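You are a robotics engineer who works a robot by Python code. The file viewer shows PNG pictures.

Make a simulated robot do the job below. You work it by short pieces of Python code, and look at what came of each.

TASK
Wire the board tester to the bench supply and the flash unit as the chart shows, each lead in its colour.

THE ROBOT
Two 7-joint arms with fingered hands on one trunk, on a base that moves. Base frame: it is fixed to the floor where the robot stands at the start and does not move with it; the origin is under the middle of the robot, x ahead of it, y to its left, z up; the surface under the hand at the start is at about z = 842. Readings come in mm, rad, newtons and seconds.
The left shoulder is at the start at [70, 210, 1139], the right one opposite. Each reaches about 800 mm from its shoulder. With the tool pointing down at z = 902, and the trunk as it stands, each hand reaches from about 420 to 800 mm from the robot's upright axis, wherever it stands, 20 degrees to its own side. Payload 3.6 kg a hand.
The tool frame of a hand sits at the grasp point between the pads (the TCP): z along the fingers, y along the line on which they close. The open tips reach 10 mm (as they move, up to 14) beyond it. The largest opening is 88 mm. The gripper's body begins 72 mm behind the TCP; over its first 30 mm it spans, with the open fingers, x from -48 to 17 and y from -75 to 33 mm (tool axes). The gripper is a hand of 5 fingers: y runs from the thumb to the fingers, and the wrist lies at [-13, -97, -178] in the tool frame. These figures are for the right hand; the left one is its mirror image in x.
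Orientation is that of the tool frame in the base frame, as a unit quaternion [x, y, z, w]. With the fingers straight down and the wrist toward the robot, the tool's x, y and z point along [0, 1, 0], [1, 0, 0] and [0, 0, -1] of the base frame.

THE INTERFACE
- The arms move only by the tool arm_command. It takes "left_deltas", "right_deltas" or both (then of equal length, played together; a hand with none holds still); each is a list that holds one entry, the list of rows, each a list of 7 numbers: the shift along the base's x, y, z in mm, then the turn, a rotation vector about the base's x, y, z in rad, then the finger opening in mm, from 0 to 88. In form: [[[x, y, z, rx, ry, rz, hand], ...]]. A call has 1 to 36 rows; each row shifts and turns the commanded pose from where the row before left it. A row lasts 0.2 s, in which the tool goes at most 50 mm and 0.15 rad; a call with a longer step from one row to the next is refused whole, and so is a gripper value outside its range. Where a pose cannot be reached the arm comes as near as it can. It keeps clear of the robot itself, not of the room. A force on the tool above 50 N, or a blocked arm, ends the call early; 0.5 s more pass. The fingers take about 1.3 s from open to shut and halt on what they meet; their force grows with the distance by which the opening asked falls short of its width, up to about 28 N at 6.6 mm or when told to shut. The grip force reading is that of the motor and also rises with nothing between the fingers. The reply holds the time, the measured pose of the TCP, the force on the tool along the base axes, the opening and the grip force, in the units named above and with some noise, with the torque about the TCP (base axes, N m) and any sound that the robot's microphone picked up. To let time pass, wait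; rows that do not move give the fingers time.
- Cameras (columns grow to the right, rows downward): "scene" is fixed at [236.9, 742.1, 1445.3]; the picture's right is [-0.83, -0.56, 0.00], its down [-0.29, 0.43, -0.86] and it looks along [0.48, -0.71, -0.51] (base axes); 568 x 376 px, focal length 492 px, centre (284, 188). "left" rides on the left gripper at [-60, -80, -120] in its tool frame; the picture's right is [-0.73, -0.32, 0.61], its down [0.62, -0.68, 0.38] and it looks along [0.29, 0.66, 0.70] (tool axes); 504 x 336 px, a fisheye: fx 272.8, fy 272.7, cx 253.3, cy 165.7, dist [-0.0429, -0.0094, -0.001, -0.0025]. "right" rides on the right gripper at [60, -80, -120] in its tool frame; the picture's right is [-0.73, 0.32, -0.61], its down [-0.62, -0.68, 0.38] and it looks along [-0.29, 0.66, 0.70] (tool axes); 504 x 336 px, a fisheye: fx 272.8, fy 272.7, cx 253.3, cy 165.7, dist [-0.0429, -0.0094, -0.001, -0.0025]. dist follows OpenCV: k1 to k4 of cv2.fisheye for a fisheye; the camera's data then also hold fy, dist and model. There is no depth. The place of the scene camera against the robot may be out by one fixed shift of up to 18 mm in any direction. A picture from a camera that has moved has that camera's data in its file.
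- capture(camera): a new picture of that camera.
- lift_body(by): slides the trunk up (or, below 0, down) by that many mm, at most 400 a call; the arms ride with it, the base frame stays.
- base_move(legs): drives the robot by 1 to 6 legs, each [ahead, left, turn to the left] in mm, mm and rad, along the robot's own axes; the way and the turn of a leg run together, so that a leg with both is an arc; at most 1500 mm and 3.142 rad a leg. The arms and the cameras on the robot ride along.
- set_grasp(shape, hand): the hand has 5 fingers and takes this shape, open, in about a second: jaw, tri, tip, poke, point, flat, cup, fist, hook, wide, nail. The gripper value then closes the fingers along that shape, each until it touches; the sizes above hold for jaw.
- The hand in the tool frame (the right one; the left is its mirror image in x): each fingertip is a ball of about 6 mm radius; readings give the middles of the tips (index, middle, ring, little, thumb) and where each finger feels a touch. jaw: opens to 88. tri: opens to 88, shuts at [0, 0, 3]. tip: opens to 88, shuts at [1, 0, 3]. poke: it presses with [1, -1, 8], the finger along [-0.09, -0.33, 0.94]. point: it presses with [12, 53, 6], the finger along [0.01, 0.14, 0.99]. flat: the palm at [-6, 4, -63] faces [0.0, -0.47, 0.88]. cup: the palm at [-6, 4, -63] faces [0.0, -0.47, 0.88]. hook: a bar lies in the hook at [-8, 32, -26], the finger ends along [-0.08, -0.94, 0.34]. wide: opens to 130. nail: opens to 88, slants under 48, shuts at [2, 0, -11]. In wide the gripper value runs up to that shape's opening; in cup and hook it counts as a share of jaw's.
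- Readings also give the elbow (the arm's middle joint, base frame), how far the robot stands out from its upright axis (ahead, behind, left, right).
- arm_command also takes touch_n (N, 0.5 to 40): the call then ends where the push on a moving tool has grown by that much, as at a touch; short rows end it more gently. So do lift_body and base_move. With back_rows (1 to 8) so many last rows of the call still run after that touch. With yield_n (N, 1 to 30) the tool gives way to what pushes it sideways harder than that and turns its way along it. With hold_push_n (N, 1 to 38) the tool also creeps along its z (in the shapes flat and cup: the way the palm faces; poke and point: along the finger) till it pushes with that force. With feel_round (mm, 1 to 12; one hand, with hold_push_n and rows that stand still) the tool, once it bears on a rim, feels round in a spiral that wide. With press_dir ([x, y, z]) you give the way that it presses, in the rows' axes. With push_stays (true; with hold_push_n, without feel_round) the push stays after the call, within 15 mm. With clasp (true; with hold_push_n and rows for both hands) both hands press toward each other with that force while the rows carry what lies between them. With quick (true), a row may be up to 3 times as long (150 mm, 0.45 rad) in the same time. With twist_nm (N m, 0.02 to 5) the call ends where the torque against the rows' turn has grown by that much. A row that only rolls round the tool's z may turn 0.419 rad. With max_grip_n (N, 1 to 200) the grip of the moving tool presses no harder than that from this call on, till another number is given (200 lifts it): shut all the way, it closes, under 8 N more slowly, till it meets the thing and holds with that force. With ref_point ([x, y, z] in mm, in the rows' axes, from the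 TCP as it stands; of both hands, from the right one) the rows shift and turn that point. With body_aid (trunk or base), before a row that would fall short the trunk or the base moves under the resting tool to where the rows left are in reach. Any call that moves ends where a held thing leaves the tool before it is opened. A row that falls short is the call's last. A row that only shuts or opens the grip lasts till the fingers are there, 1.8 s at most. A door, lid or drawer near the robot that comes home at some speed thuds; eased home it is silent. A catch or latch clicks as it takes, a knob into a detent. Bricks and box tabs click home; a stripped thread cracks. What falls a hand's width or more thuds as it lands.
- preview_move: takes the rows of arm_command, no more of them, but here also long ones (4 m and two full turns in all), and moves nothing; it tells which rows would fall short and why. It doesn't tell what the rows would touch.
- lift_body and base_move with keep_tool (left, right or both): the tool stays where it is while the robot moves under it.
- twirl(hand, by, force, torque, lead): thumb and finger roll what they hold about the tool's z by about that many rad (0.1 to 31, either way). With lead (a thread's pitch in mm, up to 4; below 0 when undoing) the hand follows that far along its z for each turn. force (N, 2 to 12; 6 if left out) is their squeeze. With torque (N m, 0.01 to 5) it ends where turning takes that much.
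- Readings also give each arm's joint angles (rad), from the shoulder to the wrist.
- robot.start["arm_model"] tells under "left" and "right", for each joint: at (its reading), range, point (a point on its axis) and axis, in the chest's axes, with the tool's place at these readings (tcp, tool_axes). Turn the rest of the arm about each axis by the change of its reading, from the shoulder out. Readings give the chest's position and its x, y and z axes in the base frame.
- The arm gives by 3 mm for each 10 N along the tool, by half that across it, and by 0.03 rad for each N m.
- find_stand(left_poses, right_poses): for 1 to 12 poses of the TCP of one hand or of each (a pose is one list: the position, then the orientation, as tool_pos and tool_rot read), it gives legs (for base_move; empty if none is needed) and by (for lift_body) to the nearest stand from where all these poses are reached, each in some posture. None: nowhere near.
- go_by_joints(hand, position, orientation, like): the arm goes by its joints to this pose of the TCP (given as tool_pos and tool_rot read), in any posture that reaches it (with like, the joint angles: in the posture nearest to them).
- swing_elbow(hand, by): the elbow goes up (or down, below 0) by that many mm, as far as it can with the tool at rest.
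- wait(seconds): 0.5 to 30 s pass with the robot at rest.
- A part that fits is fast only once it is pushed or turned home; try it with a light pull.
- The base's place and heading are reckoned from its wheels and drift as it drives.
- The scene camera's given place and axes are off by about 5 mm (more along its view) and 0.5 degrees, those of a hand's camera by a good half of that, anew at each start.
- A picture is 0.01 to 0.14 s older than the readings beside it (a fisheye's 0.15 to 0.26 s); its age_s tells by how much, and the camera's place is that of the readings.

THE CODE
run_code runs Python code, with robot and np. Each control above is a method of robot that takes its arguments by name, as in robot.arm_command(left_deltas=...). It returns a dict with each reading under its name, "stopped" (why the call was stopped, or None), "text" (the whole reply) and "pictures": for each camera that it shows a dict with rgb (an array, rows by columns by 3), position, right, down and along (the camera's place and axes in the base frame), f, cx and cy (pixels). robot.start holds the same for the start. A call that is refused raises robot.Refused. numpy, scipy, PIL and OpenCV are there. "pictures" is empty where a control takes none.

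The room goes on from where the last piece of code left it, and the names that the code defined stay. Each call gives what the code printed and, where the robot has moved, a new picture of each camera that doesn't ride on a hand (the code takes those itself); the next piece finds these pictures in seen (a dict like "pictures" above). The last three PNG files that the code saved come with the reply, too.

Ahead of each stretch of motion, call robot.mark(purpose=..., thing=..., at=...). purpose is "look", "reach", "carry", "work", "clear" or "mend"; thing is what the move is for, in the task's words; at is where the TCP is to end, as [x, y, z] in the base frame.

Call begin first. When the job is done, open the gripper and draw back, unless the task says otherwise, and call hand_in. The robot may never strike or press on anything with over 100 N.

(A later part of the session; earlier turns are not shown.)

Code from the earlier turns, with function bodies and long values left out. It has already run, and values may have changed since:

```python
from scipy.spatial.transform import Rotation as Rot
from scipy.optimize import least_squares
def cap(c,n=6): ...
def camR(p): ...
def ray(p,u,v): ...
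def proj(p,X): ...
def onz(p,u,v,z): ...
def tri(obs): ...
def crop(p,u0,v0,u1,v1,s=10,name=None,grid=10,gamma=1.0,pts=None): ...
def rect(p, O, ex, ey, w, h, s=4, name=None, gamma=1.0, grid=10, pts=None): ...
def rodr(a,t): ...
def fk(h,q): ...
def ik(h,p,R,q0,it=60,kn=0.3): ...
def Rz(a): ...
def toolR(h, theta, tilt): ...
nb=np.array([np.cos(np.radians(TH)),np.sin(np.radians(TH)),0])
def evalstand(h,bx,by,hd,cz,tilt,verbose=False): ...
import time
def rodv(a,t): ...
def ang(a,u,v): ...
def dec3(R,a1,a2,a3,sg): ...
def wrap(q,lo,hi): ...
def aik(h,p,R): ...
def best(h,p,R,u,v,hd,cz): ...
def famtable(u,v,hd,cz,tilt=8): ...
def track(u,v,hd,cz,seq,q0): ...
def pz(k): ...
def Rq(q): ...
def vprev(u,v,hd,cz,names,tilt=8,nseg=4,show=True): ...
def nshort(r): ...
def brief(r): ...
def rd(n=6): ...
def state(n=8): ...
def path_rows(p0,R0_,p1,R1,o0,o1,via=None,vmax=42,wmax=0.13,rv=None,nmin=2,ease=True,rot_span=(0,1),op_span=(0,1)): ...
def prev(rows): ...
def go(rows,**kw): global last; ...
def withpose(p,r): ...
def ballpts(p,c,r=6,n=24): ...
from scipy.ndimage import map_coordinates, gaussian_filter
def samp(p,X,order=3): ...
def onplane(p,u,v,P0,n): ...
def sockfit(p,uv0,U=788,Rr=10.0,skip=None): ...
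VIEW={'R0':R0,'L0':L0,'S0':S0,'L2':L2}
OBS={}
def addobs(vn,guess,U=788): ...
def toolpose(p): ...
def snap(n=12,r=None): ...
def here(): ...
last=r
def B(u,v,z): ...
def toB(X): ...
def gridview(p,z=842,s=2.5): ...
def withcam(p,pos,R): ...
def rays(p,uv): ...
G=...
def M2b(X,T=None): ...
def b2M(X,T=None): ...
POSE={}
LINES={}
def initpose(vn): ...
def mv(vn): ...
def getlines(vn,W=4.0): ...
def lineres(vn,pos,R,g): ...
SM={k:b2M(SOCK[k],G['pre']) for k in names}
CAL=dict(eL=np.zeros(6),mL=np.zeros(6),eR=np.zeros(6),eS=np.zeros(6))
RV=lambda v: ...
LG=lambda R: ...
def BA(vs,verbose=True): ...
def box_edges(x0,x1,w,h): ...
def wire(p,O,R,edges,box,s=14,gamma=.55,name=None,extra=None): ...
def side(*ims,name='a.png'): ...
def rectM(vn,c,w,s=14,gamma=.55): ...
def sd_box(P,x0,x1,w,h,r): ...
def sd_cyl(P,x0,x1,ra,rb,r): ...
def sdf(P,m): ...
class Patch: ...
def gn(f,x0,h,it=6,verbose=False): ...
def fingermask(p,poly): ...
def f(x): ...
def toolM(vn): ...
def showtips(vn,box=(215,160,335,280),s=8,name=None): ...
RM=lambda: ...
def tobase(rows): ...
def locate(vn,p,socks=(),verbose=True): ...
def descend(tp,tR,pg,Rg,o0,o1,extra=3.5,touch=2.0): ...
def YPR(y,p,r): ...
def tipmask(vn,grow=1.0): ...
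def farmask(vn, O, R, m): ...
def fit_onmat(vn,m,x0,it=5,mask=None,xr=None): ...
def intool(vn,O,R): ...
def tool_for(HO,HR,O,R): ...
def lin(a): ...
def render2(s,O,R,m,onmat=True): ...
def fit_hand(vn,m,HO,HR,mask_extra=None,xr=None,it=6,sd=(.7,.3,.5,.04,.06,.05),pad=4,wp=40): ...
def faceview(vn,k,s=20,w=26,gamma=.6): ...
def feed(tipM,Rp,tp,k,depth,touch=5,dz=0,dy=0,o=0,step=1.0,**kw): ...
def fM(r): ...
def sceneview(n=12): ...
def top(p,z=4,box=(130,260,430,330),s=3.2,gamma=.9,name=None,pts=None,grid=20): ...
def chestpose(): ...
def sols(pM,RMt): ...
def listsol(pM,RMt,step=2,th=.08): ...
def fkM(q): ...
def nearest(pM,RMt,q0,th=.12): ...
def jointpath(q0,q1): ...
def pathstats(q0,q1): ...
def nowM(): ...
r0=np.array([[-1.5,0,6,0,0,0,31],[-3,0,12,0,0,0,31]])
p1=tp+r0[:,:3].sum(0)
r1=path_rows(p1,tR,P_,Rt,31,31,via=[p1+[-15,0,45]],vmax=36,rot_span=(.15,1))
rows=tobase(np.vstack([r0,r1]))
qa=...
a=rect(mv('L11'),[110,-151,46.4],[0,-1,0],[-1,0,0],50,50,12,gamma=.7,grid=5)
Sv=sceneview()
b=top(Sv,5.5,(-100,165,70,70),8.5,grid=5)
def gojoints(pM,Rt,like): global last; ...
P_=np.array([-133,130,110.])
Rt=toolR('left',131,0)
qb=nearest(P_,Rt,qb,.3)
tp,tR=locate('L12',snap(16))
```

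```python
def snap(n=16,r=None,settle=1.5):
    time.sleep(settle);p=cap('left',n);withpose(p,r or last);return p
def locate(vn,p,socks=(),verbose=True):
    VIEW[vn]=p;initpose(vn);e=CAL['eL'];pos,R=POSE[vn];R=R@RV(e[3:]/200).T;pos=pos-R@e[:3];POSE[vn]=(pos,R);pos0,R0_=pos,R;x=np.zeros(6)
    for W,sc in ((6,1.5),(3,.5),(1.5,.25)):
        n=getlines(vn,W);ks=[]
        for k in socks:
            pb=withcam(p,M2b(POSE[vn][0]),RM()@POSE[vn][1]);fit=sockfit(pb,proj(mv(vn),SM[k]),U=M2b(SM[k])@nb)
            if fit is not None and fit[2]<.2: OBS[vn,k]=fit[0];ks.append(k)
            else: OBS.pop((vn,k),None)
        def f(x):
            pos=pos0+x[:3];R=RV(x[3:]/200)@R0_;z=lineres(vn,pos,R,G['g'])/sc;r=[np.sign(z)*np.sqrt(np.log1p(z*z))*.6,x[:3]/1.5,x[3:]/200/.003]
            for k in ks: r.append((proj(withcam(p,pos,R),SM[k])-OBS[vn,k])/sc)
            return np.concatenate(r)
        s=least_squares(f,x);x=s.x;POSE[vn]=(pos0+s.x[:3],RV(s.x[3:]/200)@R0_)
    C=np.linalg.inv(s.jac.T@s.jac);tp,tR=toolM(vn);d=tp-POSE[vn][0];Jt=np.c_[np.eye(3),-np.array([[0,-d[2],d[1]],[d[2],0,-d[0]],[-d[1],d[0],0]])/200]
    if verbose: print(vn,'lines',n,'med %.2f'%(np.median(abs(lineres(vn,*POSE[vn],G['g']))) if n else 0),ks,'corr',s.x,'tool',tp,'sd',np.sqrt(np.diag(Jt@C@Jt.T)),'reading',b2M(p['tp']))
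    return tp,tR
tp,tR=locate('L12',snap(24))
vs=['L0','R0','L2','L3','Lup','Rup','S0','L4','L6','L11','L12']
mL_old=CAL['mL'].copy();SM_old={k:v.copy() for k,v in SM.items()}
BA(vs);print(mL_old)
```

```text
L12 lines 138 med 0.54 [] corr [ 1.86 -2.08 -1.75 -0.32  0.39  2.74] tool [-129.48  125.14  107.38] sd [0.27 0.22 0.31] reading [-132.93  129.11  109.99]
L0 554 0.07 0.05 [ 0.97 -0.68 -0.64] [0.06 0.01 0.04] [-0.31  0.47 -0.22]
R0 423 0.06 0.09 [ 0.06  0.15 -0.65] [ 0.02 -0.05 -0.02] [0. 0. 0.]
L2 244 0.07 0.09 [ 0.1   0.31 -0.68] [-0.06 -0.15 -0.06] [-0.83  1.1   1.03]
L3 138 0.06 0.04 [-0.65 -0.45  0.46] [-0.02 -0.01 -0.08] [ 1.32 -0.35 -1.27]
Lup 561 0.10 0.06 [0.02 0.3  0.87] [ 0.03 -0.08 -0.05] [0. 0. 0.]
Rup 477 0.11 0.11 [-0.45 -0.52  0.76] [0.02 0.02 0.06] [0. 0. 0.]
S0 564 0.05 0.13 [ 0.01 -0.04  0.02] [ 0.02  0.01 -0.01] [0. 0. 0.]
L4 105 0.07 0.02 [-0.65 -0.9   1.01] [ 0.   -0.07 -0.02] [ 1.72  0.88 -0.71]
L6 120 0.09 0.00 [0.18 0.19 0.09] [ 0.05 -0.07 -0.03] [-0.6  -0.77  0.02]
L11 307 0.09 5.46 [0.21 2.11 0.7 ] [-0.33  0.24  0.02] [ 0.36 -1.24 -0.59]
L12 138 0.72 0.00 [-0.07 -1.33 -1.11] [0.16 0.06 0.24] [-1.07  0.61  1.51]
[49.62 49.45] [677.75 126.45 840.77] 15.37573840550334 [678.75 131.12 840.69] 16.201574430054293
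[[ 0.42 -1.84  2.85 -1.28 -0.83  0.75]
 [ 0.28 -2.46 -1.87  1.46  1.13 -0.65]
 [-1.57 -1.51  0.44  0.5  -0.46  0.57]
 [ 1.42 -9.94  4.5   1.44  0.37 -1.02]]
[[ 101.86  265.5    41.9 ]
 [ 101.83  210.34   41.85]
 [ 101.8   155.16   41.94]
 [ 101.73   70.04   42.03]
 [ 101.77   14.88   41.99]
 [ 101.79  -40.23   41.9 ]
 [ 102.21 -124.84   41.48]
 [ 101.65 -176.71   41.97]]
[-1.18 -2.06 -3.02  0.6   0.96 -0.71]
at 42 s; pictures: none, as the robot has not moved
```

```python
OBS.pop(('L11','PC'),None);OBS.pop(('L11','DATA'),None)
for vn in ('L12','L11','L0','R0','S0','L2','L6'):
    o,d=LINES[vn];r=lineres(vn,*POSE[vn],G['g'])/o[:,4]
    print(vn,' '.join('%s%d:%.2f(%d)'%('uv'[ax],i,np.median(r[(o[:,0]==ax)&(o[:,1]==i)]),((o[:,0]==ax)&(o[:,1]==i)).sum()) for ax in(0,1) for i in range(-4,6) if ((o[:,0]==ax)&(o[:,1]==i)).sum()>3))
g=G['g'];pts=[[i*g[0],y,0] for i in range(-4,2) for y in np.arange(-200,290,6)]+[[x,j*g[1],0] for j in range(-4,6) for x in np.arange(-230,90,6)]
crop(VIEW['L12'],220,110,504,336,5,'a.png',gamma=.8,pts=proj(mv('L12'),np.array(pts)))
```

```text
L12 u-4:-0.42(13) u-3:-0.20(15) u-2:-0.09(16) v-2:-0.16(10) v-1:-0.55(9) v0:-0.53(4) v1:0.75(14) v2:-1.17(5) v3:1.34(13) v4:0.74(18) v5:0.98(15)
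L11 u-4:0.12(33) u-3:0.07(27) u-2:-0.08(25) u-1:0.08(29) u0:-0.20(32) u1:-0.12(29) v-4:0.02(22) v-3:0.15(11) v-2:0.07(8) v-1:0.21(12) v0:0.00(10) v1:0.02(11) v2:-0.13(19) v3:-0.27(32) v4:-0.47(5)
L0 u-4:-0.09(48) u-3:-0.00(49) u-2:-0.03(49) u-1:0.19(46) u0:-0.22(42) u1:0.19(41) v-4:-0.34(24) v-3:0.46(15) v-2:0.28(32) v-1:0.06(29) v0:-0.02(36) v1:0.08(32) v2:-0.08(31) v3:-0.03(25) v4:-0.20(27) v5:0.14(28)
R0 u-4:-0.22(31) u-3:-0.08(29) u-2:0.06(29) u-1:0.12(33) u0:-0.07(39) u1:0.12(39) v-4:-0.01(39) v-3:0.08(28) v-2:-0.07(36) v-1:0.07(28) v0:-0.13(37) v1:0.06(26) v2:0.17(13) v3:-0.44(9) v4:-0.59(6)
S0 u-4:-0.09(56) u-3:0.04(46) u-2:0.12(46) u-1:0.11(45) u0:-0.03(43) u1:0.03(42) v-4:-0.10(30) v-3:0.21(18) v-2:0.15(34) v-1:0.09(30) v0:-0.05(35) v1:0.02(33) v2:-0.13(30) v3:-0.03(24) v4:-0.17(26) v5:0.31(26)
L2 u-2:0.02(35) u-1:0.02(22) u0:-0.06(28) u1:0.02(31) v-4:0.01(6) v-3:-0.06(13) v-2:-0.13(20) v-1:0.11(17) v0:-0.17(21) v1:0.07(20) v2:0.03(13) v3:0.49(8) v4:-0.45(4) v5:0.28(6)
L6 u-4:0.00(4) u-3:-0.23(5) u-2:0.13(14) u-1:0.37(11) u0:-0.33(26) u1:0.05(35) v-3:0.03(14) v-1:0.03(4)
at 42 s; pictures: a.png
```

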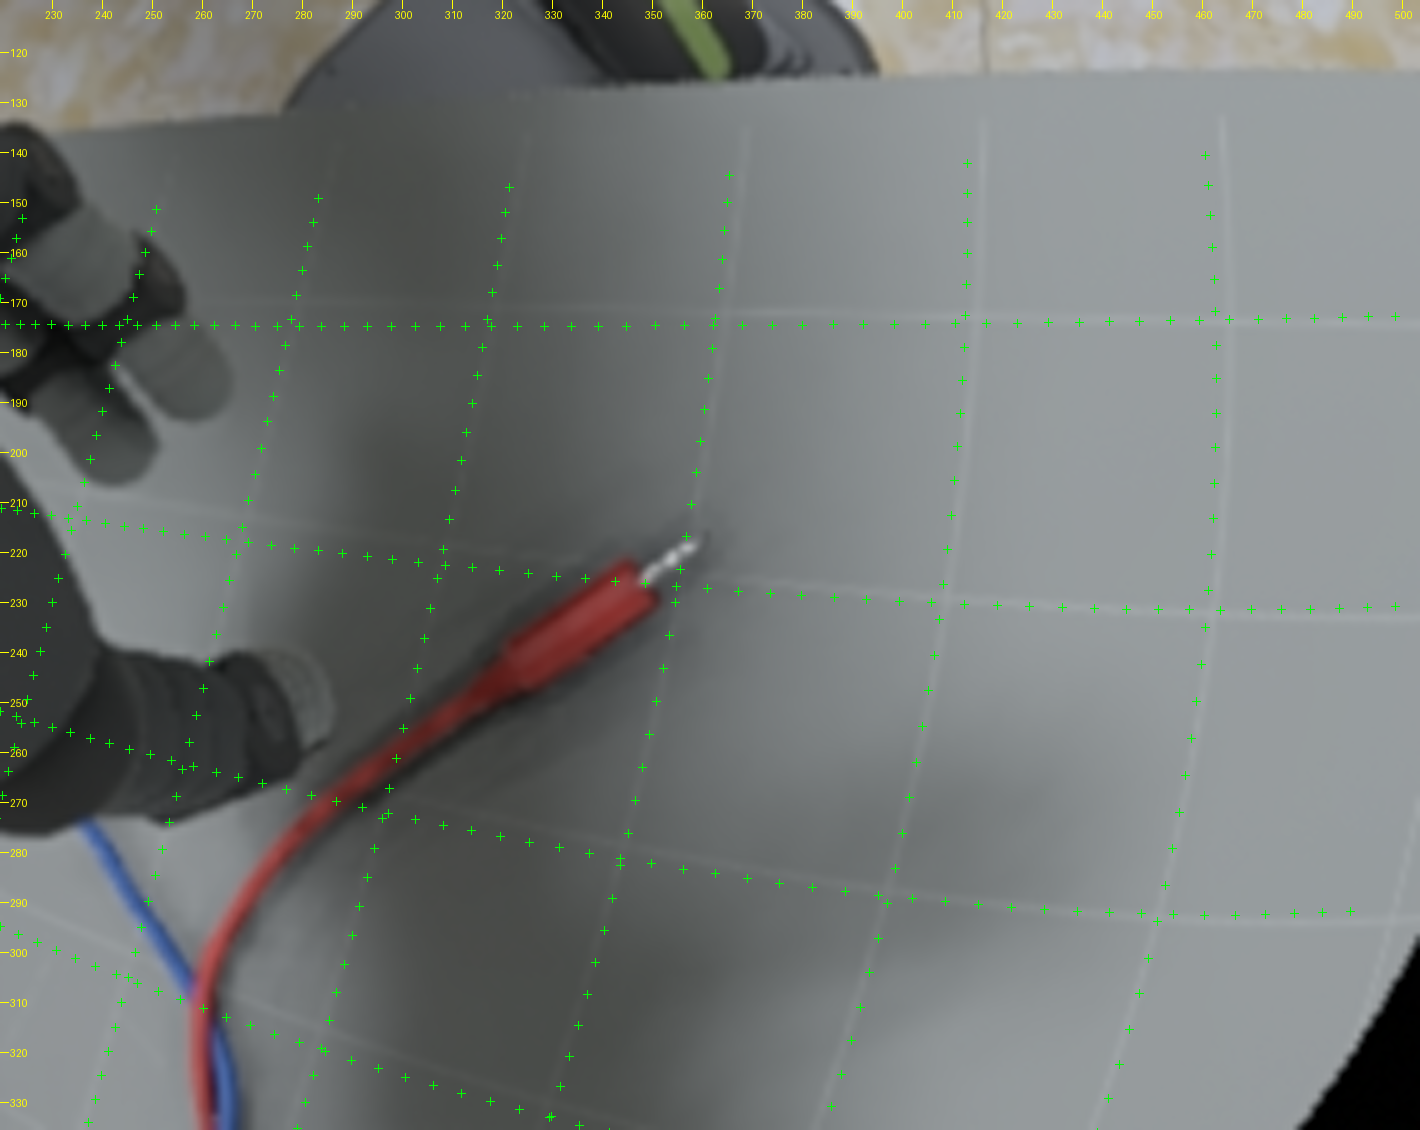

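```python
def locate(vn,p,socks=(),verbose=True):
    VIEW[vn]=p;initpose(vn);e=CAL['eL'];pos,R=POSE[vn];R=R@RV(e[3:]/200).T;pos=pos-R@e[:3];POSE[vn]=(pos,R);pos0,R0_=pos,R;x=np.zeros(6)
    for W,sc in ((8,2.5),(5,1.2),(3,.5),(1.5,.25)):
        n=getlines(vn,W);ks=[]
        for k in socks:
            pb=withcam(p,M2b(POSE[vn][0]),RM()@POSE[vn][1]);fit=sockfit(pb,proj(mv(vn),SM[k]),U=M2b(SM[k])@nb)
            if fit is not None and fit[2]<.2 and W<4: OBS[vn,k]=fit[0];ks.append(k)
            else: OBS.pop((vn,k),None)
        def f(x):
            pos=pos0+x[:3];R=RV(x[3:]/200)@R0_;z=lineres(vn,pos,R,G['g'])/sc;r=[np.sign(z)*np.sqrt(np.log1p(z*z))*.6*(1+sc),x[:3]/2.5,x[3:]/200/.012]
            for k in ks: r.append((proj(withcam(p,pos,R),SM[k])-OBS[vn,k])/sc)
            return np.concatenate(r)
        s=least_squares(f,x);x=s.x;POSE[vn]=(pos0+s.x[:3],RV(s.x[3:]/200)@R0_)
    C=np.linalg.inv(s.jac.T@s.jac);tp,tR=toolM(vn);d=tp-POSE[vn][0];Jt=np.c_[np.eye(3),-np.array([[0,-d[2],d[1]],[d[2],0,-d[0]],[-d[1],d[0],0]])/200]
    if verbose: print(vn,'lines',n,'med %.2f'%(np.median(abs(lineres(vn,*POSE[vn],G['g']))) if n else 0),ks,'tool',tp,'sd',np.sqrt(np.diag(Jt@C@Jt.T)),'reading',b2M(p['tp']),'rot vs reading',np.degrees(LG(tR@(RM().T@p['tR']).T)))
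    return tp,tR
for vn,ks in (('L2',['GND','BAT','DATA','PC','PHONE']),('L3',['GND','BAT','DATA']),('L4',['GND','BAT']),('L6',[]),('L7',[]),('L8',[]),('L10',[]),('L11',[]),('L12',[])): locate(vn,VIEW[vn],ks)
```

```text
L2 lines 250 med 0.07 ['GND', 'BAT', 'DATA', 'PC', 'PHONE'] tool [-36.47  18.91 169.94] sd [0.27 0.18 0.12] reading [-37.42  19.88 170.93] rot vs reading [-0.07  0.16  0.03]
L3 lines 143 med 0.05 ['GND', 'BAT', 'DATA'] tool [-22.01  27.06  44.28] sd [0.07 0.06 0.07] reading [-20.82  26.31  42.93] rot vs reading [-0.1   0.21 -0.08]
L4 lines 105 med 0.05 ['GND', 'BAT'] tool [-21.82  27.05  12.07] sd [0.06 0.05 0.07] reading [-19.9   27.41  11.33] rot vs reading [-0.12  0.07 -0.1 ]
L6 lines 123 med 0.07 [] tool [  61.93 -177.73   47.38] sd [0.2  0.18 0.26] reading [  61.02 -178.42   47.23] rot vs reading [-0.07  0.02 -0.17]
L7 lines 115 med 0.05 [] tool [  80.35 -177.07   50.62] sd [0.29 0.16 0.41] reading [  79.9  -176.14   47.73] rot vs reading [-0.21 -0.13 -0.01]
L8 lines 112 med 0.06 [] tool [  85.29 -175.7    49.43] sd [0.34 0.17 0.5 ] reading [  84.5  -175.64   48.63] rot vs reading [-0.11 -0.1  -0.03]
L10 lines 118 med 0.07 [] tool [  82.11 -176.87   50.09] sd [0.27 0.16 0.42] reading [  81.05 -176.87   50.33] rot vs reading [-0.17  0.08  0.04]
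L11 lines 311 med 0.05 [] tool [  19.9  -150.37  138.02] sd [0.14 0.12 0.17] reading [  19.86 -151.23  137.63] rot vs reading [ 0.52 -0.19 -0.  ]
L12 lines 199 med 0.06 [] tool [-129.98  126.62  109.48] sd [0.17 0.13 0.14] reading [-131.86  127.89  111.03] rot vs reading [ 0.09 -0.96  1.96]
at 42 s; pictures: none, as the robot has not moved
```

```python
MR=dict(kind='round',Lb=28,w=10.5,r=.8,Lt=14,wt=3.6,rt=.8)
Sv=sceneview();O=np.array([-143.5,142,5.25]);yaw=np.radians(131)
pa=[Patch(mv('L12'),O,Rz(yaw),MR),Patch(Sv,O,Rz(yaw),MR,pad=3,sig=.45),Patch(mv('L11'),O,Rz(yaw),MR,pad=3)]
def f(x):
    m=dict(MR,Lb=x[3],w=x[4],Lt=x[5]);return np.concatenate([q.render(np.array([x[0],x[1],x[4]/2]),Rz(x[2]),m)*w for q,w in zip(pa,[1.5,.3,.7])])
x,e=gn(f,[O[0],O[1],yaw,28,10.5,14],[.25,.25,.015,.3,.3,.4],it=7,verbose=True);print(np.degrees(x[2]))
side(*[q.show(10) for q in pa]);xB=x
top(mv('L12'),5.25,(-110,165,60,60),14,.6,'b.png',grid=5)
```

```text
0 [-144.12  142.33    2.29   28.32   10.39   13.17] 6.2540526691033405
1 [-144.64  142.56    2.3    28.47   10.29   12.79] 5.738699641114585
2 [-145.12  142.66    2.31   28.57   10.12   12.58] 5.381915602745132
3 [-145.43  142.65    2.31   28.38   10.03   12.36] 5.146467534072827
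4 [-145.65  142.61    2.31   28.11    9.9    12.18] 5.045060945767444
5 [-145.73  142.5     2.31   27.84    9.89   12.15] 4.986851999050585
6 [-145.82  142.42    2.31   27.5     9.85   12.11] 4.945844748357741
132.53666410452644
at 42 s; pictures: a.png, b.png
```

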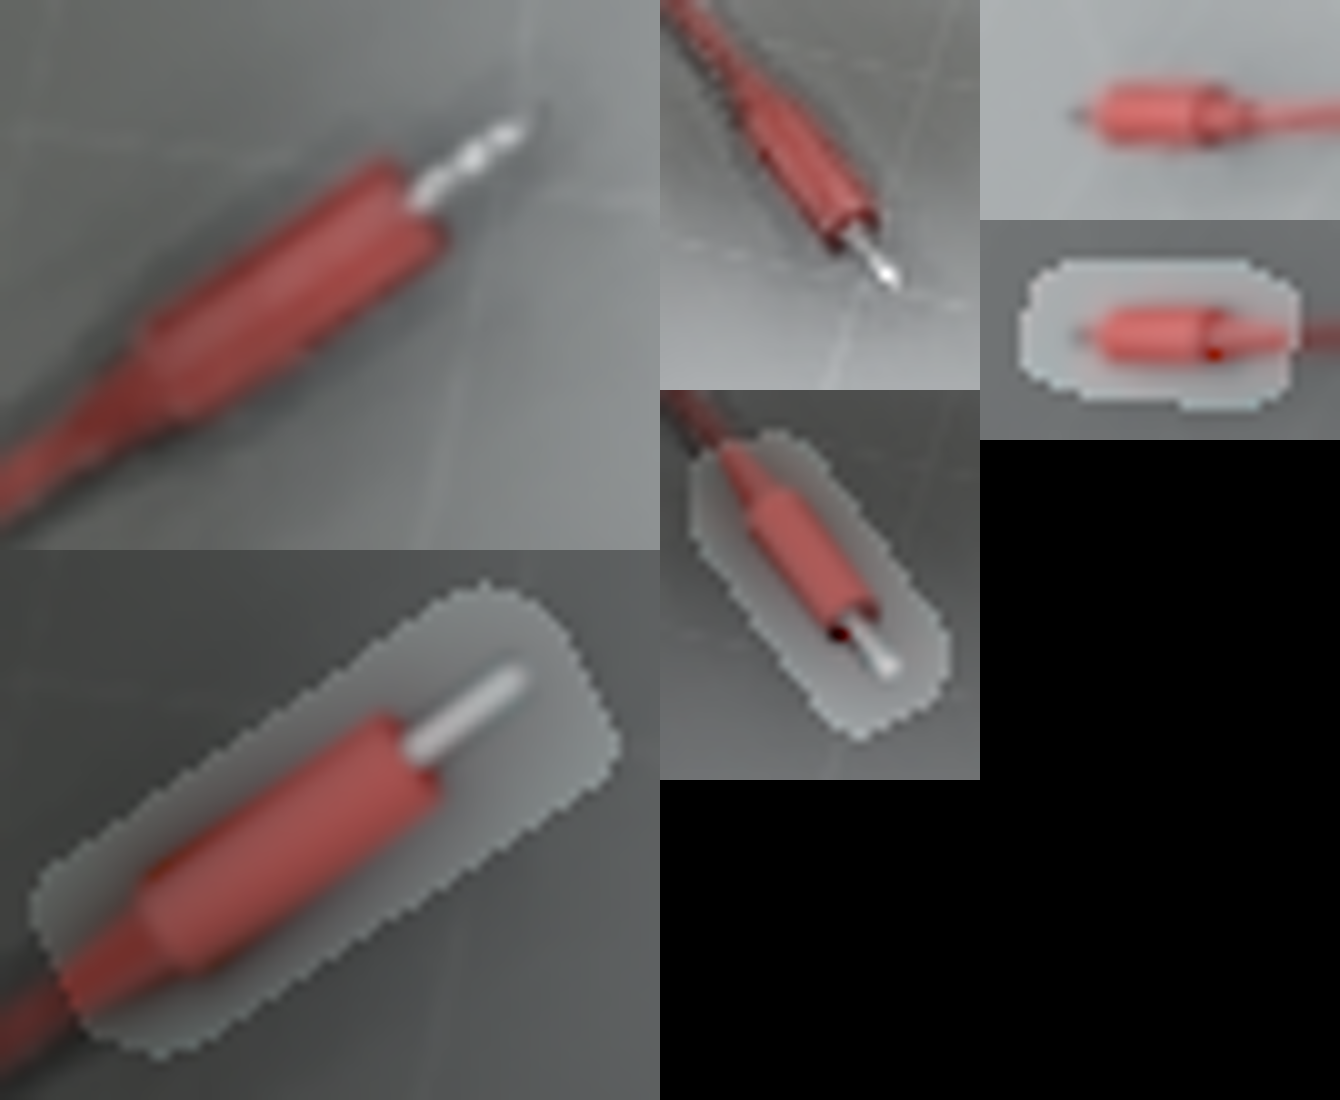

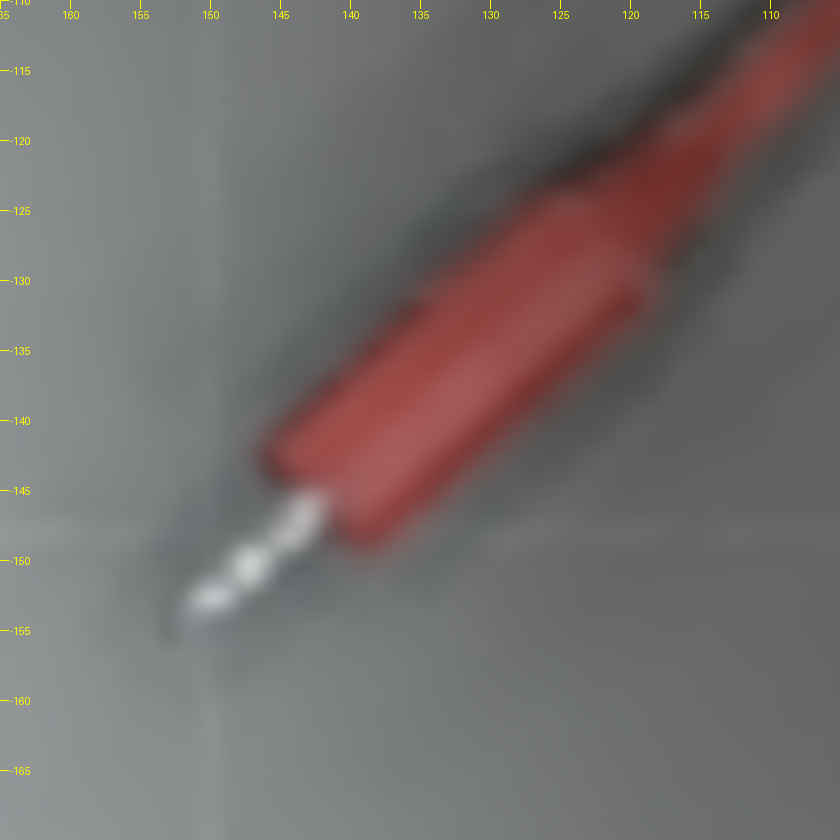

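```python
MR.update(Lb=27.5,w=10.0,Lt=13.5)
tp,tR=toolM('L12')
r=robot.set_grasp(shape='nail',hand='left');last=r;print(r['left_fingertips'],r['left_opening'])
Rg=toolR('left',np.degrees(xB[2]),0);pg=np.array([xB[0],xB[1],0])+Rz(xB[2])@[-19,0,0];print(pg)
rows=tobase(path_rows(tp,tR,pg+[0,0,32],Rg,88,20,vmax=16,op_span=(0,.85)))
if prev(rows):
    go(rows);print(last['left_fingertips']);tp,tR=locate('L13',snap(16));side(crop(VIEW['L13'],190,130,340,290,6,gamma=.55),showtips('L13',(190,130,340,290),6))
    Sv=sceneview();crop(Sv,285,240,365,330,10,'b.png',gamma=.7)
```

```text
[[-0.8, 46.0, 2.6], [6.9, -3.1, -37.9], [20.6, -5.9, -45.8], [29.7, -5.7, -51.4], [0.1, -49.0, 0.4]] 79.5
[-132.98  128.42    0.  ]
preview: every row is in reach
{'time_s': 45.0, 'stopped': None, 'tool_pos': [513.4, 218.2, 874.8], 'tool_rot': [0.956, -0.293, -0.01, 0.005], 'ft_force': [0.4, 0.8, -0.4], 'wrist_torque': [0.0, 0.01, 0.04], 'opening': 18.9, 'grip_force': 0.1, 'joint angles': [0.766, 1.583, -2.269, 1.232, -0.152, 1.014, 0.051], 'robot x, y, heading': [194.8, -233.0, -0.503], 'chest position': [197.4, -231.4, 1340.0]}
  > left joints allow a turn about the tool's z of: [2.618, -2.967]
[[-2.5, 13.1, -12.2], [7.0, -3.0, -40.6], [21.9, -6.1, -47.1], [30.9, -5.4, -53.1], [-2.7, -13.6, -12.6]]
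L13 lines 134 med 0.06 [] tool [-137.13  133.92   34.69] sd [0.06 0.06 0.08] reading [-134.14  132.04   34.03] rot vs reading [ 0.13 -0.14 -0.17]
at 45 s; pictures: scene, a.png, b.png
```

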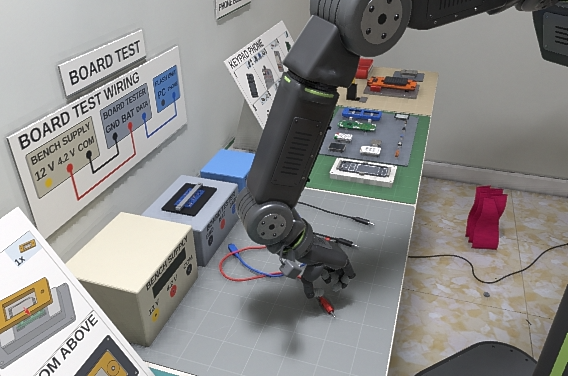

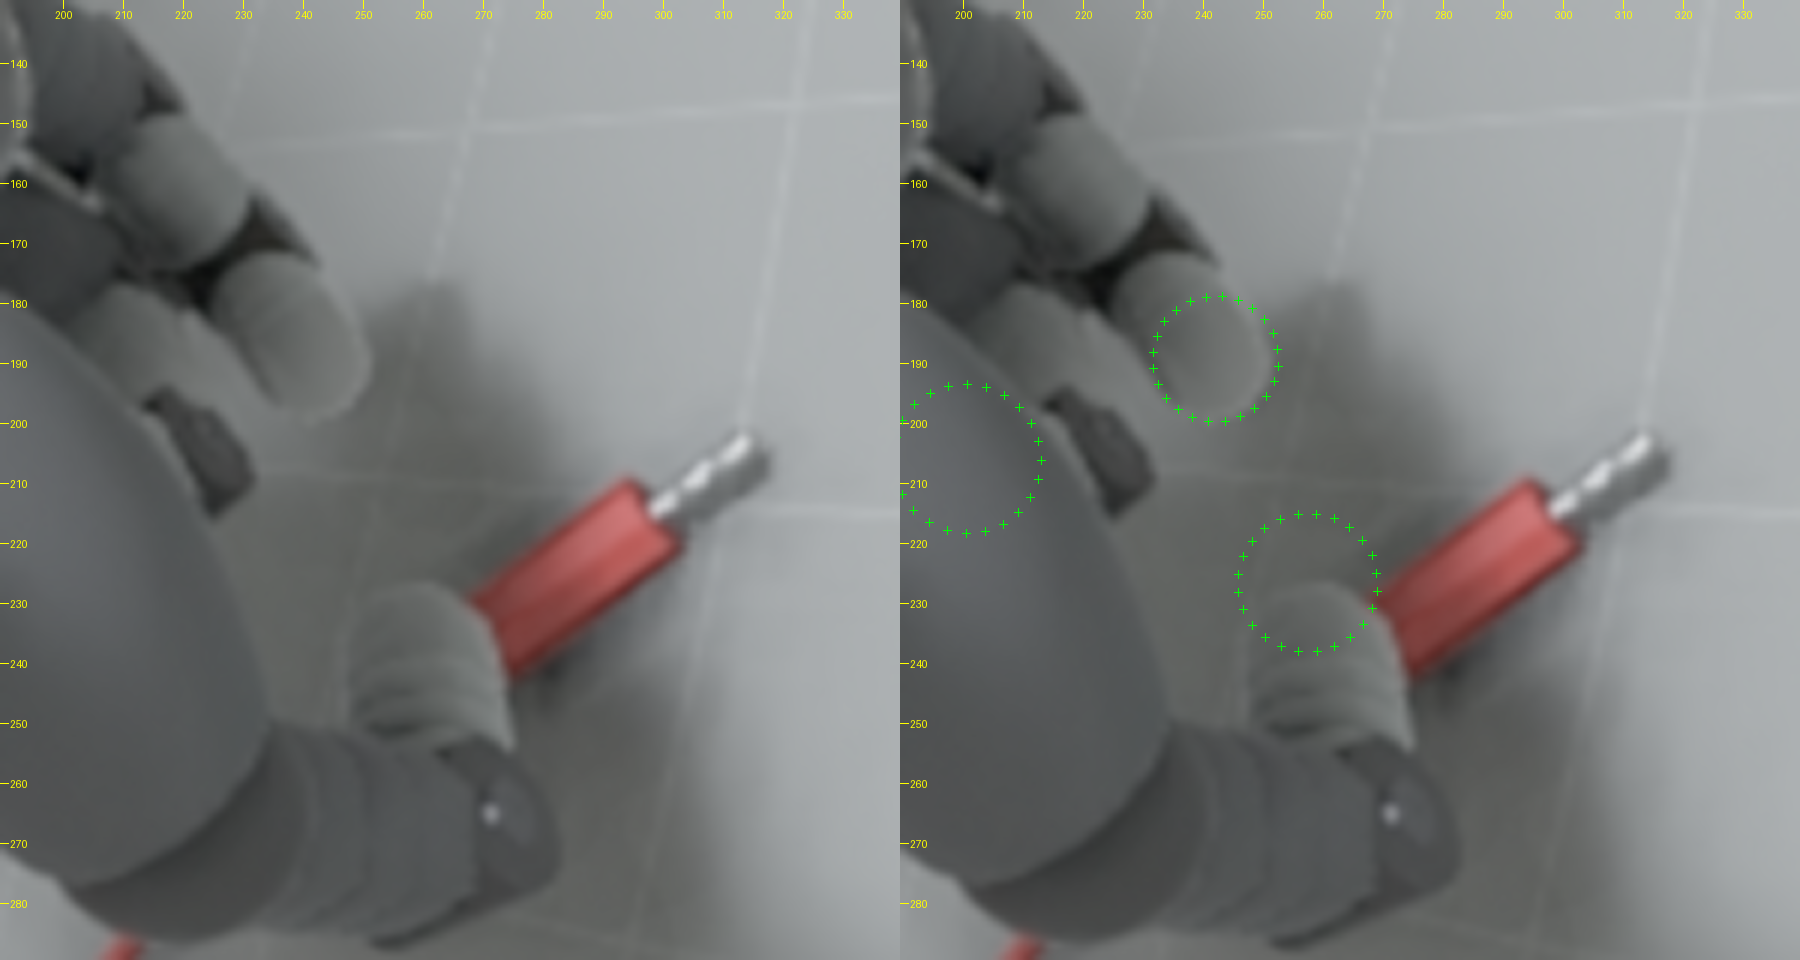

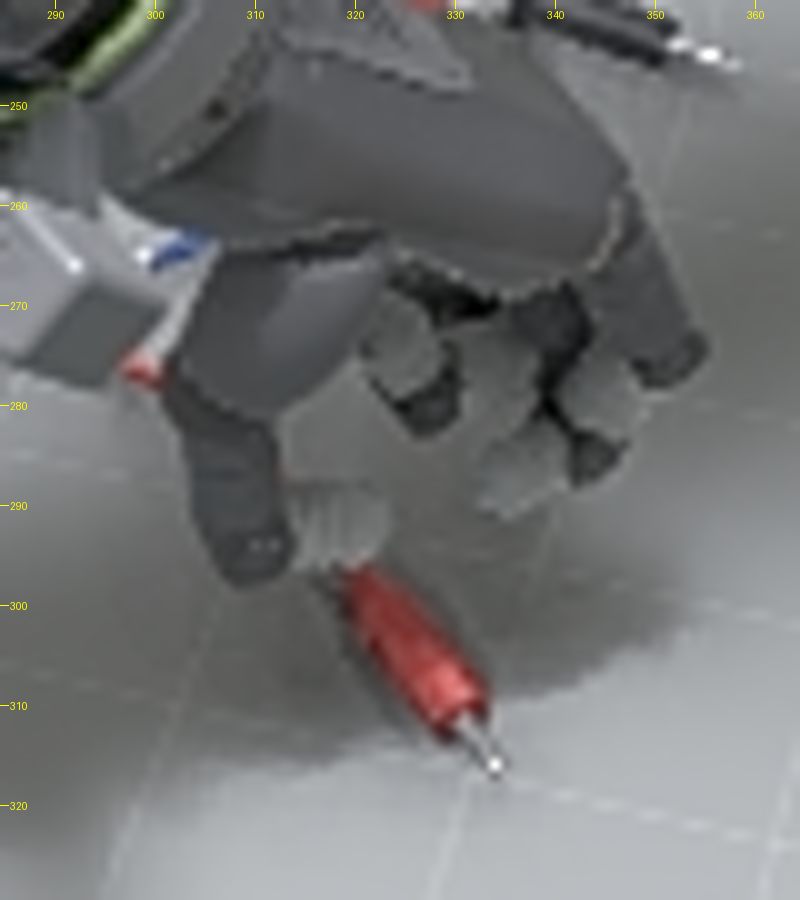

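```python
last=robot.wait(seconds=0.5);brief(last);print(last['left_fingertips'])
tp,tR=locate('L13',snap(16,settle=0));side(crop(VIEW['L13'],190,130,340,290,6,gamma=.55),showtips('L13',(190,130,340,290),6))
mk=fingermask(VIEW['L13'],[[(240,222),(266,222),(273,232),(278,255),(240,260)]])
OB,RB,q=fit_onmat('L13',MR,xB[:3],mask=mk,xr=(-22,13.5));q.show().save('b.png');print(intool('L13',OB,RB))
```

```text
{'time_s': 45.5, 'stopped': None, 'tool_pos': [513.4, 218.2, 874.8], 'tool_rot': [0.956, -0.293, -0.01, 0.005], 'ft_force': [-0.6, 0.4, 0.9], 'wrist_torque': [-0.02, 0.02, -0.01], 'opening': 20.2, 'grip_force': 0.0, 'joint angles': [0.766, 1.583, -2.269, 1.23, -0.152, 1.014, 0.051], 'robot x, y, heading': [194.8, -233.0, -0.503], 'chest position': [197.4, -231.4, 1340.0]}
  > left_mean force: [-0.18, 0.0, 0.01]
  > right_mean force: [-0.29, -0.36, 0.07]
[[-1.9, 16.0, -11.8], [6.9, -3.6, -39.1], [20.8, -5.3, -46.0], [31.8, -7.6, -52.1], [-2.2, -15.9, -12.0]]
L13 lines 134 med 0.06 [] tool [-137.01  134.57   34.35] sd [0.06 0.06 0.09] reading [-134.14  132.04   34.03] rot vs reading [ 0.07 -0.07 -0.17]
on mat [-145.78  143.06] 129.39768135511994 rms 12.71
(array([-11.67,   0.78,  29.55]), array([[-1.  , -0.02, -0.02],
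       [-0.02,  1.  ,  0.01],
       [ 0.02,  0.01, -1.  ]]))
at 46 s; pictures: scene, a.png, b.png
```

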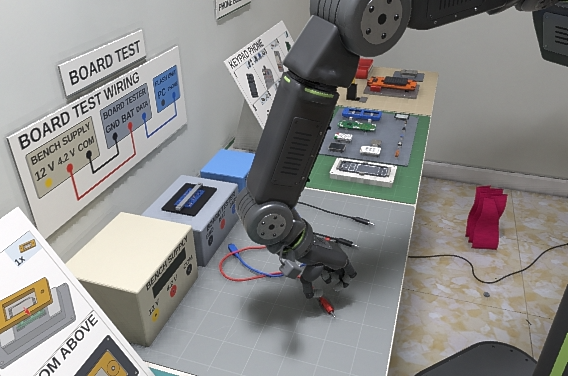

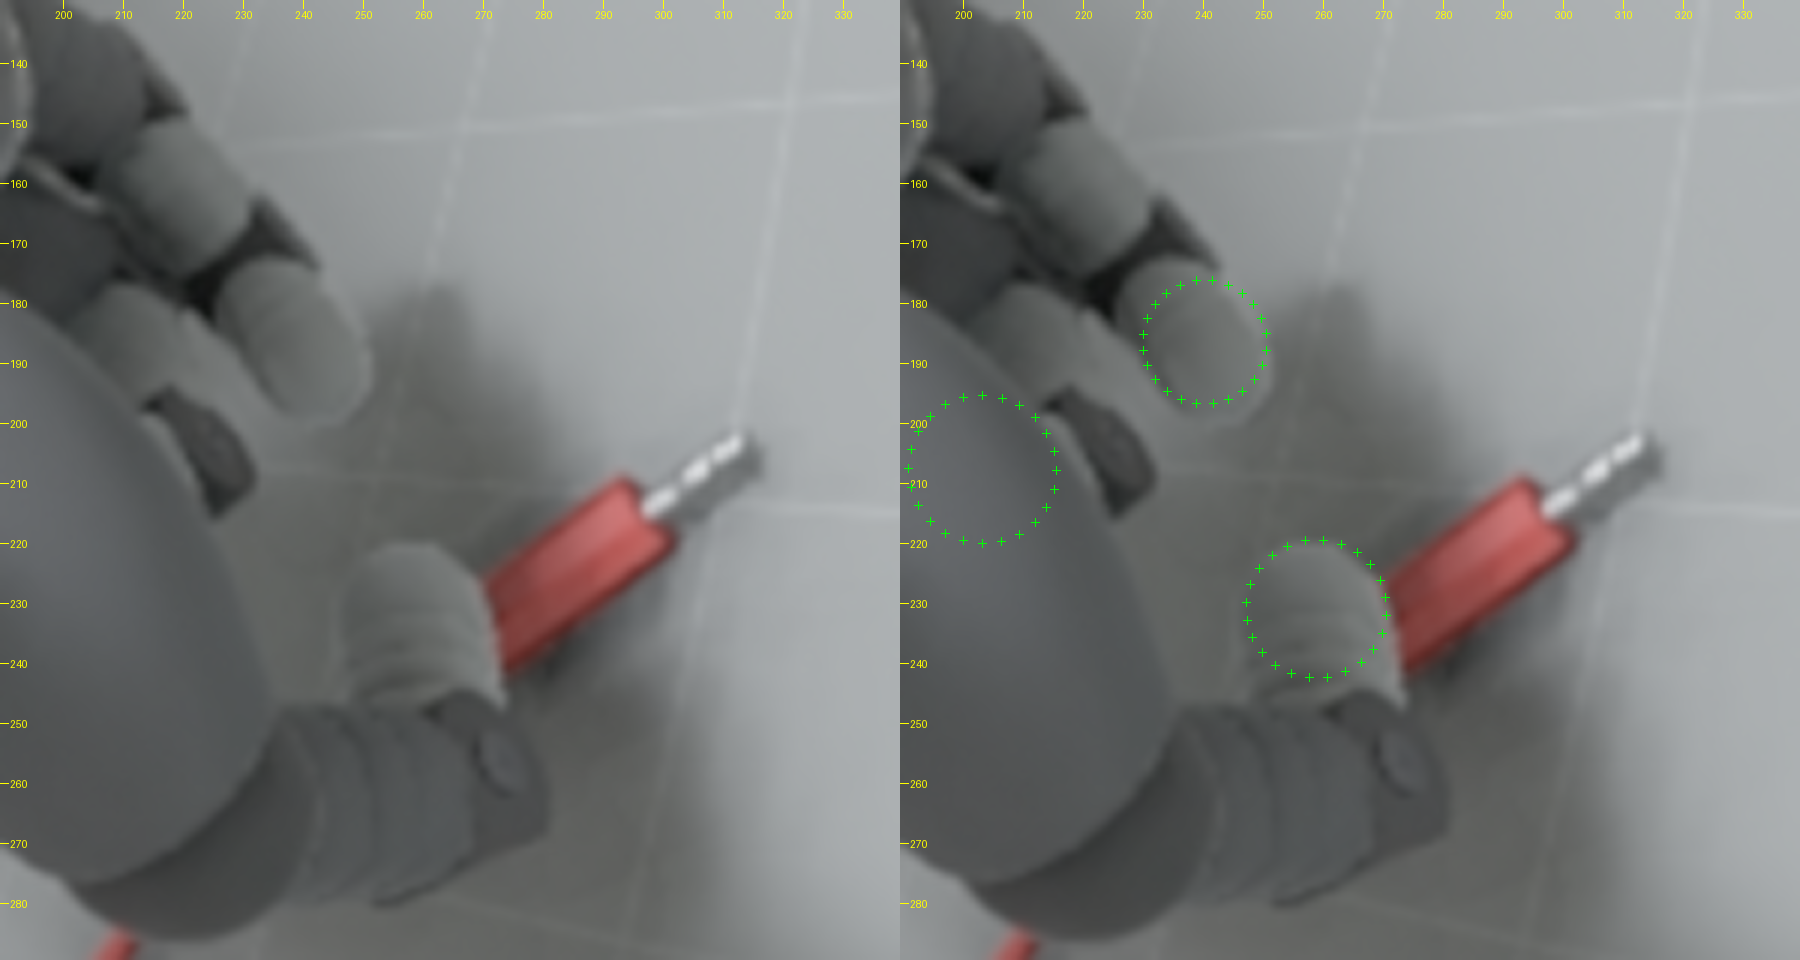

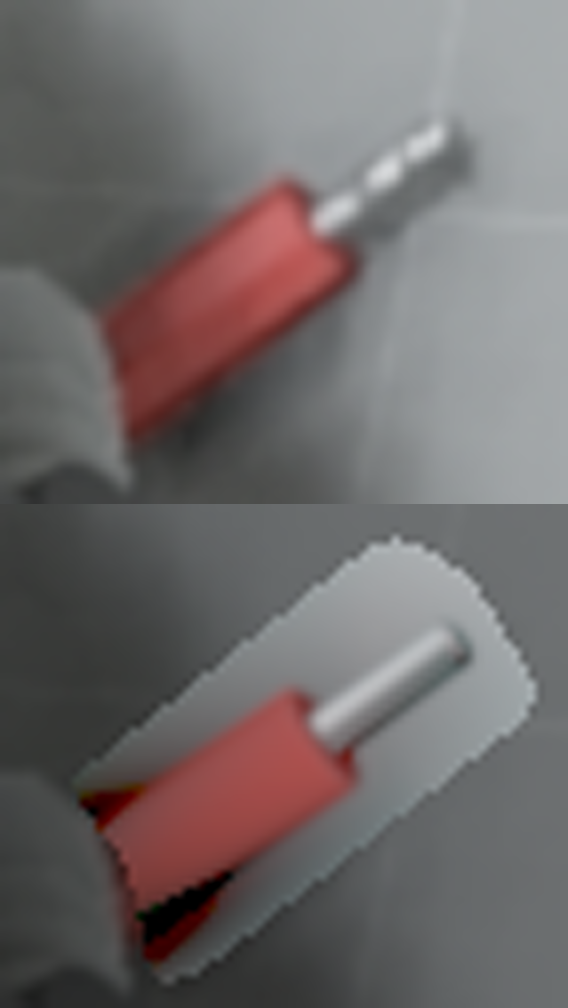

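```python
def redness(A): A=lin(A);return A[...,0]-(A[...,1]+A[...,2])/2
def edges(p,O,R,xs,fun,W=9,show=False):
    # midline offset of a round body, across the line of sight
    ax=R[:,0];out=[];off=np.arange(-W,W+.01,.1)
    for x in xs:
        c=O+ax*x;e=np.cross(ax,p['position']-c);e/=np.linalg.norm(e);F=fun(samp(p,c+off[:,None]*e));g=np.gradient(gaussian_filter(F,3));m=len(off)//2
        a=g[:m].argmax();b=m+g[m:].argmin();out.append((x,(off[a]+off[b])/2,off[b]-off[a]))
    return np.array(out),e
def sat(A): return (A[...,0]-(A[...,1]+A[...,2])/2)/(A.mean(-1)+40)
def round_onmat(p,O,yaw,xs,fun,sh=True):
    for it in range(3):
        R=Rz(yaw);o,e=edges(p,O,R,xs,fun);k,b=np.polyfit(o[:,0],o[:,1],1);s=e@R[:,1];O=O+R[:,1]*b/s;yaw+=k/s
        if sh:
            R=Rz(yaw);t=np.arange(-5,5,.1);F=sum(fun(samp(p,O+t[:,None]*R[:,0]+e*sg*3.8)) for sg in(1,-1));O=O+R[:,0]*t[np.gradient(gaussian_filter(F,3)).argmin()]
    print('axis',O,np.degrees(yaw),'width %.2f'%np.median(o[:,2]),'scatter %.2f'%np.std(o[:,1]-k*o[:,0]-b));return O,yaw
O12,y12=round_onmat(mv('L12'),np.r_[xB[:2],5],xB[2],np.arange(-24,-2,1.),sat)
OB,yB=round_onmat(mv('L13'),np.r_[xB[:2],5],xB[2],np.arange(-17,-2,1.),sat)
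yB=(yB+y12)/2
Rg=toolR('left',np.degrees(yB),0);pg=np.r_[OB[:2],-4.0]+Rz(yB)@[-21.5,0,0];print(pg,pg-tp)
def descend(tp,tR,pg,Rg,o0,o1,extra=5,touch=2.5,above=4.):
    r1=path_rows(tp,tR,pg+[0,0,above],Rg,o0,o1,via=[np.r_[pg[:2],tp[2]-3],np.r_[pg[:2],pg[2]+.7*(tp[2]-pg[2])]],vmax=9,op_span=(0,.6),rot_span=(0,.5))
    r2=np.array([[0,0,-.9,0,0,0,o1]]*int((above+extra)/.9))
    return go(tobase(np.vstack([r1,r2])),touch_n=touch)
descend(tp,tR,pg,Rg,20,20);print(last['left_fingertips'])
tp,tR=locate('L14',snap(16,settle=0));side(crop(VIEW['L14'],200,150,320,290,7,gamma=.55),showtips('L14',(200,150,320,290),7))
```

```text
axis [-146.16  142.79    5.  ] 132.49373208878802 width 10.40 scatter 0.05
axis [-146.4   142.57    5.  ] 132.32371983609798 width 10.20 scatter 0.03
[-131.9   126.69   -4.  ] [  5.1   -7.88 -38.35]
{'time_s': 48.8, 'stopped': "stopped in row 12 (left hand): the force on the tool changed by as much as was asked; the commanded pose now lies on the row's line, as far along as the tool got", 'tool_pos': [519.4, 210.4, 838.0], 'tool_rot': [0.961, -0.277, -0.001, 0.0], 'ft_force': [-1.2, -0.6, 2.0], 'wrist_torque': [-0.03, 0.03, 0.02], 'opening': 19.7, 'grip_force': 0.1, 'joint angles': [0.628, 1.459, -2.238, 1.131, 0.042, 0.997, -0.035], 'robot x, y, heading': [194.8, -233.0, -0.503], 'chest position': [196.2, -233.1, 1336.6]}
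  > left_touch: [[-4.2, 13.5, -4.2], -, -, -, -]
  > left joints allow a turn about the tool's z of: [2.793, -2.967]
  > stopped in row 12 (left hand): the force on the tool changed by as much as was asked; the commanded pose now lies on the row's line, as far along as the tool got
[[-1.6, 17.0, -9.5], [6.9, -3.6, -39.1], [20.8, -5.3, -46.0], [31.8, -7.6, -52.1], [-2.2, -15.9, -12.0]]
L14 lines 97 med 0.06 [] tool [-133.29  126.7    -2.51] sd [0.06 0.05 0.08] reading [-130.43  122.93   -2.77] rot vs reading [ 0.01 -0.02 -0.05]
at 49 s; pictures: scene, a.png
```

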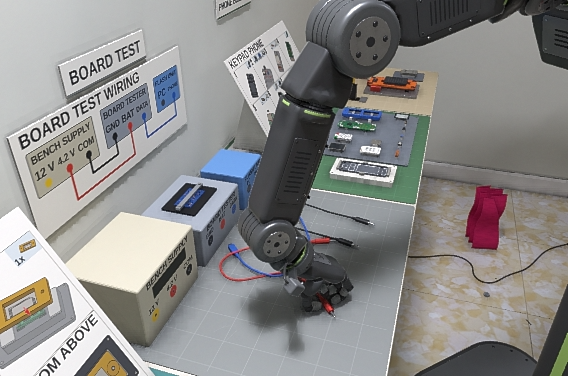

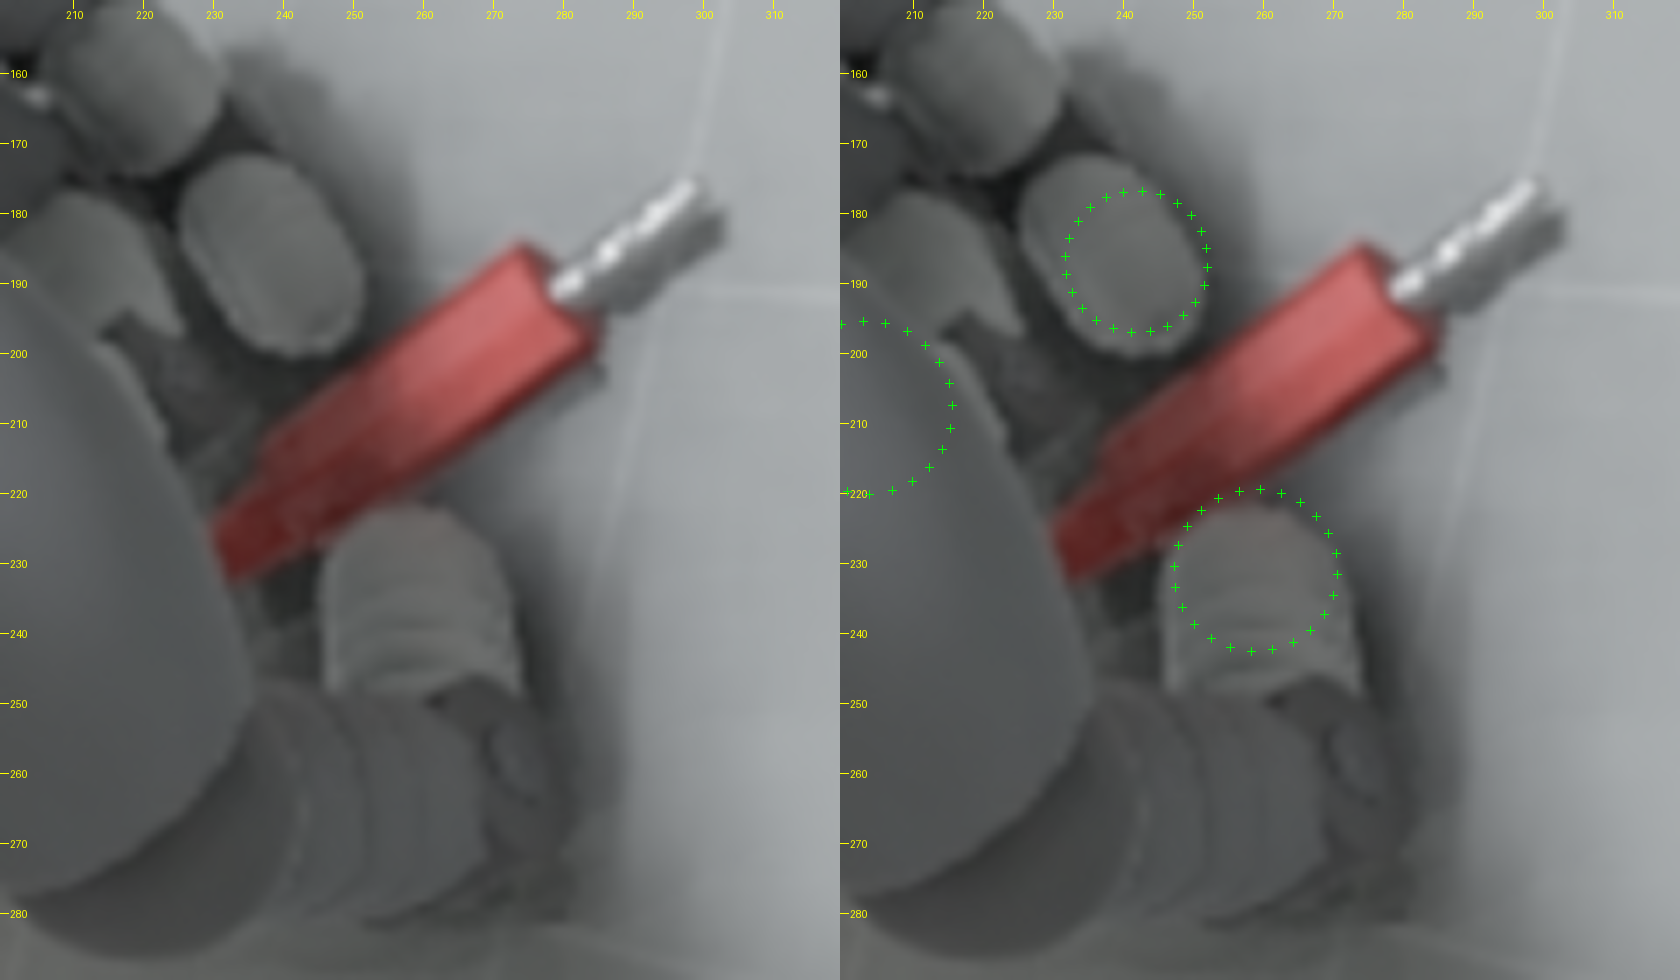

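```python
go([[0,0,0,0,0,0,0]]*2,hold_push_n=3,max_grip_n=6);print(last['left_fingertips'])
tp,tR=locate('L15',snap(16,settle=0));side(crop(VIEW['L15'],200,150,320,290,7,gamma=.55),showtips('L15',(200,150,320,290),7))
Sv=sceneview();crop(Sv,295,270,355,330,12,'b.png',gamma=.7)
```

```text
{'time_s': 50.5, 'stopped': None, 'tool_pos': [518.8, 210.1, 837.3], 'tool_rot': [0.961, -0.277, -0.001, 0.0], 'ft_force': [0.6, -0.9, 1.4], 'wrist_torque': [0.0, 0.03, 0.01], 'opening': 7.5, 'grip_force': 6.3, 'joint angles': [0.627, 1.456, -2.238, 1.127, 0.044, 0.997, -0.037], 'robot x, y, heading': [194.8, -233.0, -0.503], 'chest position': [196.3, -232.9, 1336.6]}
  > left_mean force: [0.09, -0.29, 0.69]
  > left_touch: [[-4.6, 5.2, -9.4], -, -, -, [-2.2, -7.2, -11.8]]
  > right_mean force: [0.23, 0.17, -0.17]
  > left joints allow a turn about the tool's z of: [2.793, -2.967]
[[-3.7, 6.8, -10.5], [6.6, -3.1, -46.4], [20.6, -6.0, -51.2], [30.9, -6.1, -55.6], [-2.0, -12.3, -12.1]]
L15 lines 99 med 0.06 [] tool [-132.87  126.18   -3.58] sd [0.06 0.05 0.08] reading [-131.08  122.8    -3.47] rot vs reading [ 0.03 -0.08 -0.04]
at 50 s; pictures: scene, a.png, b.png
```

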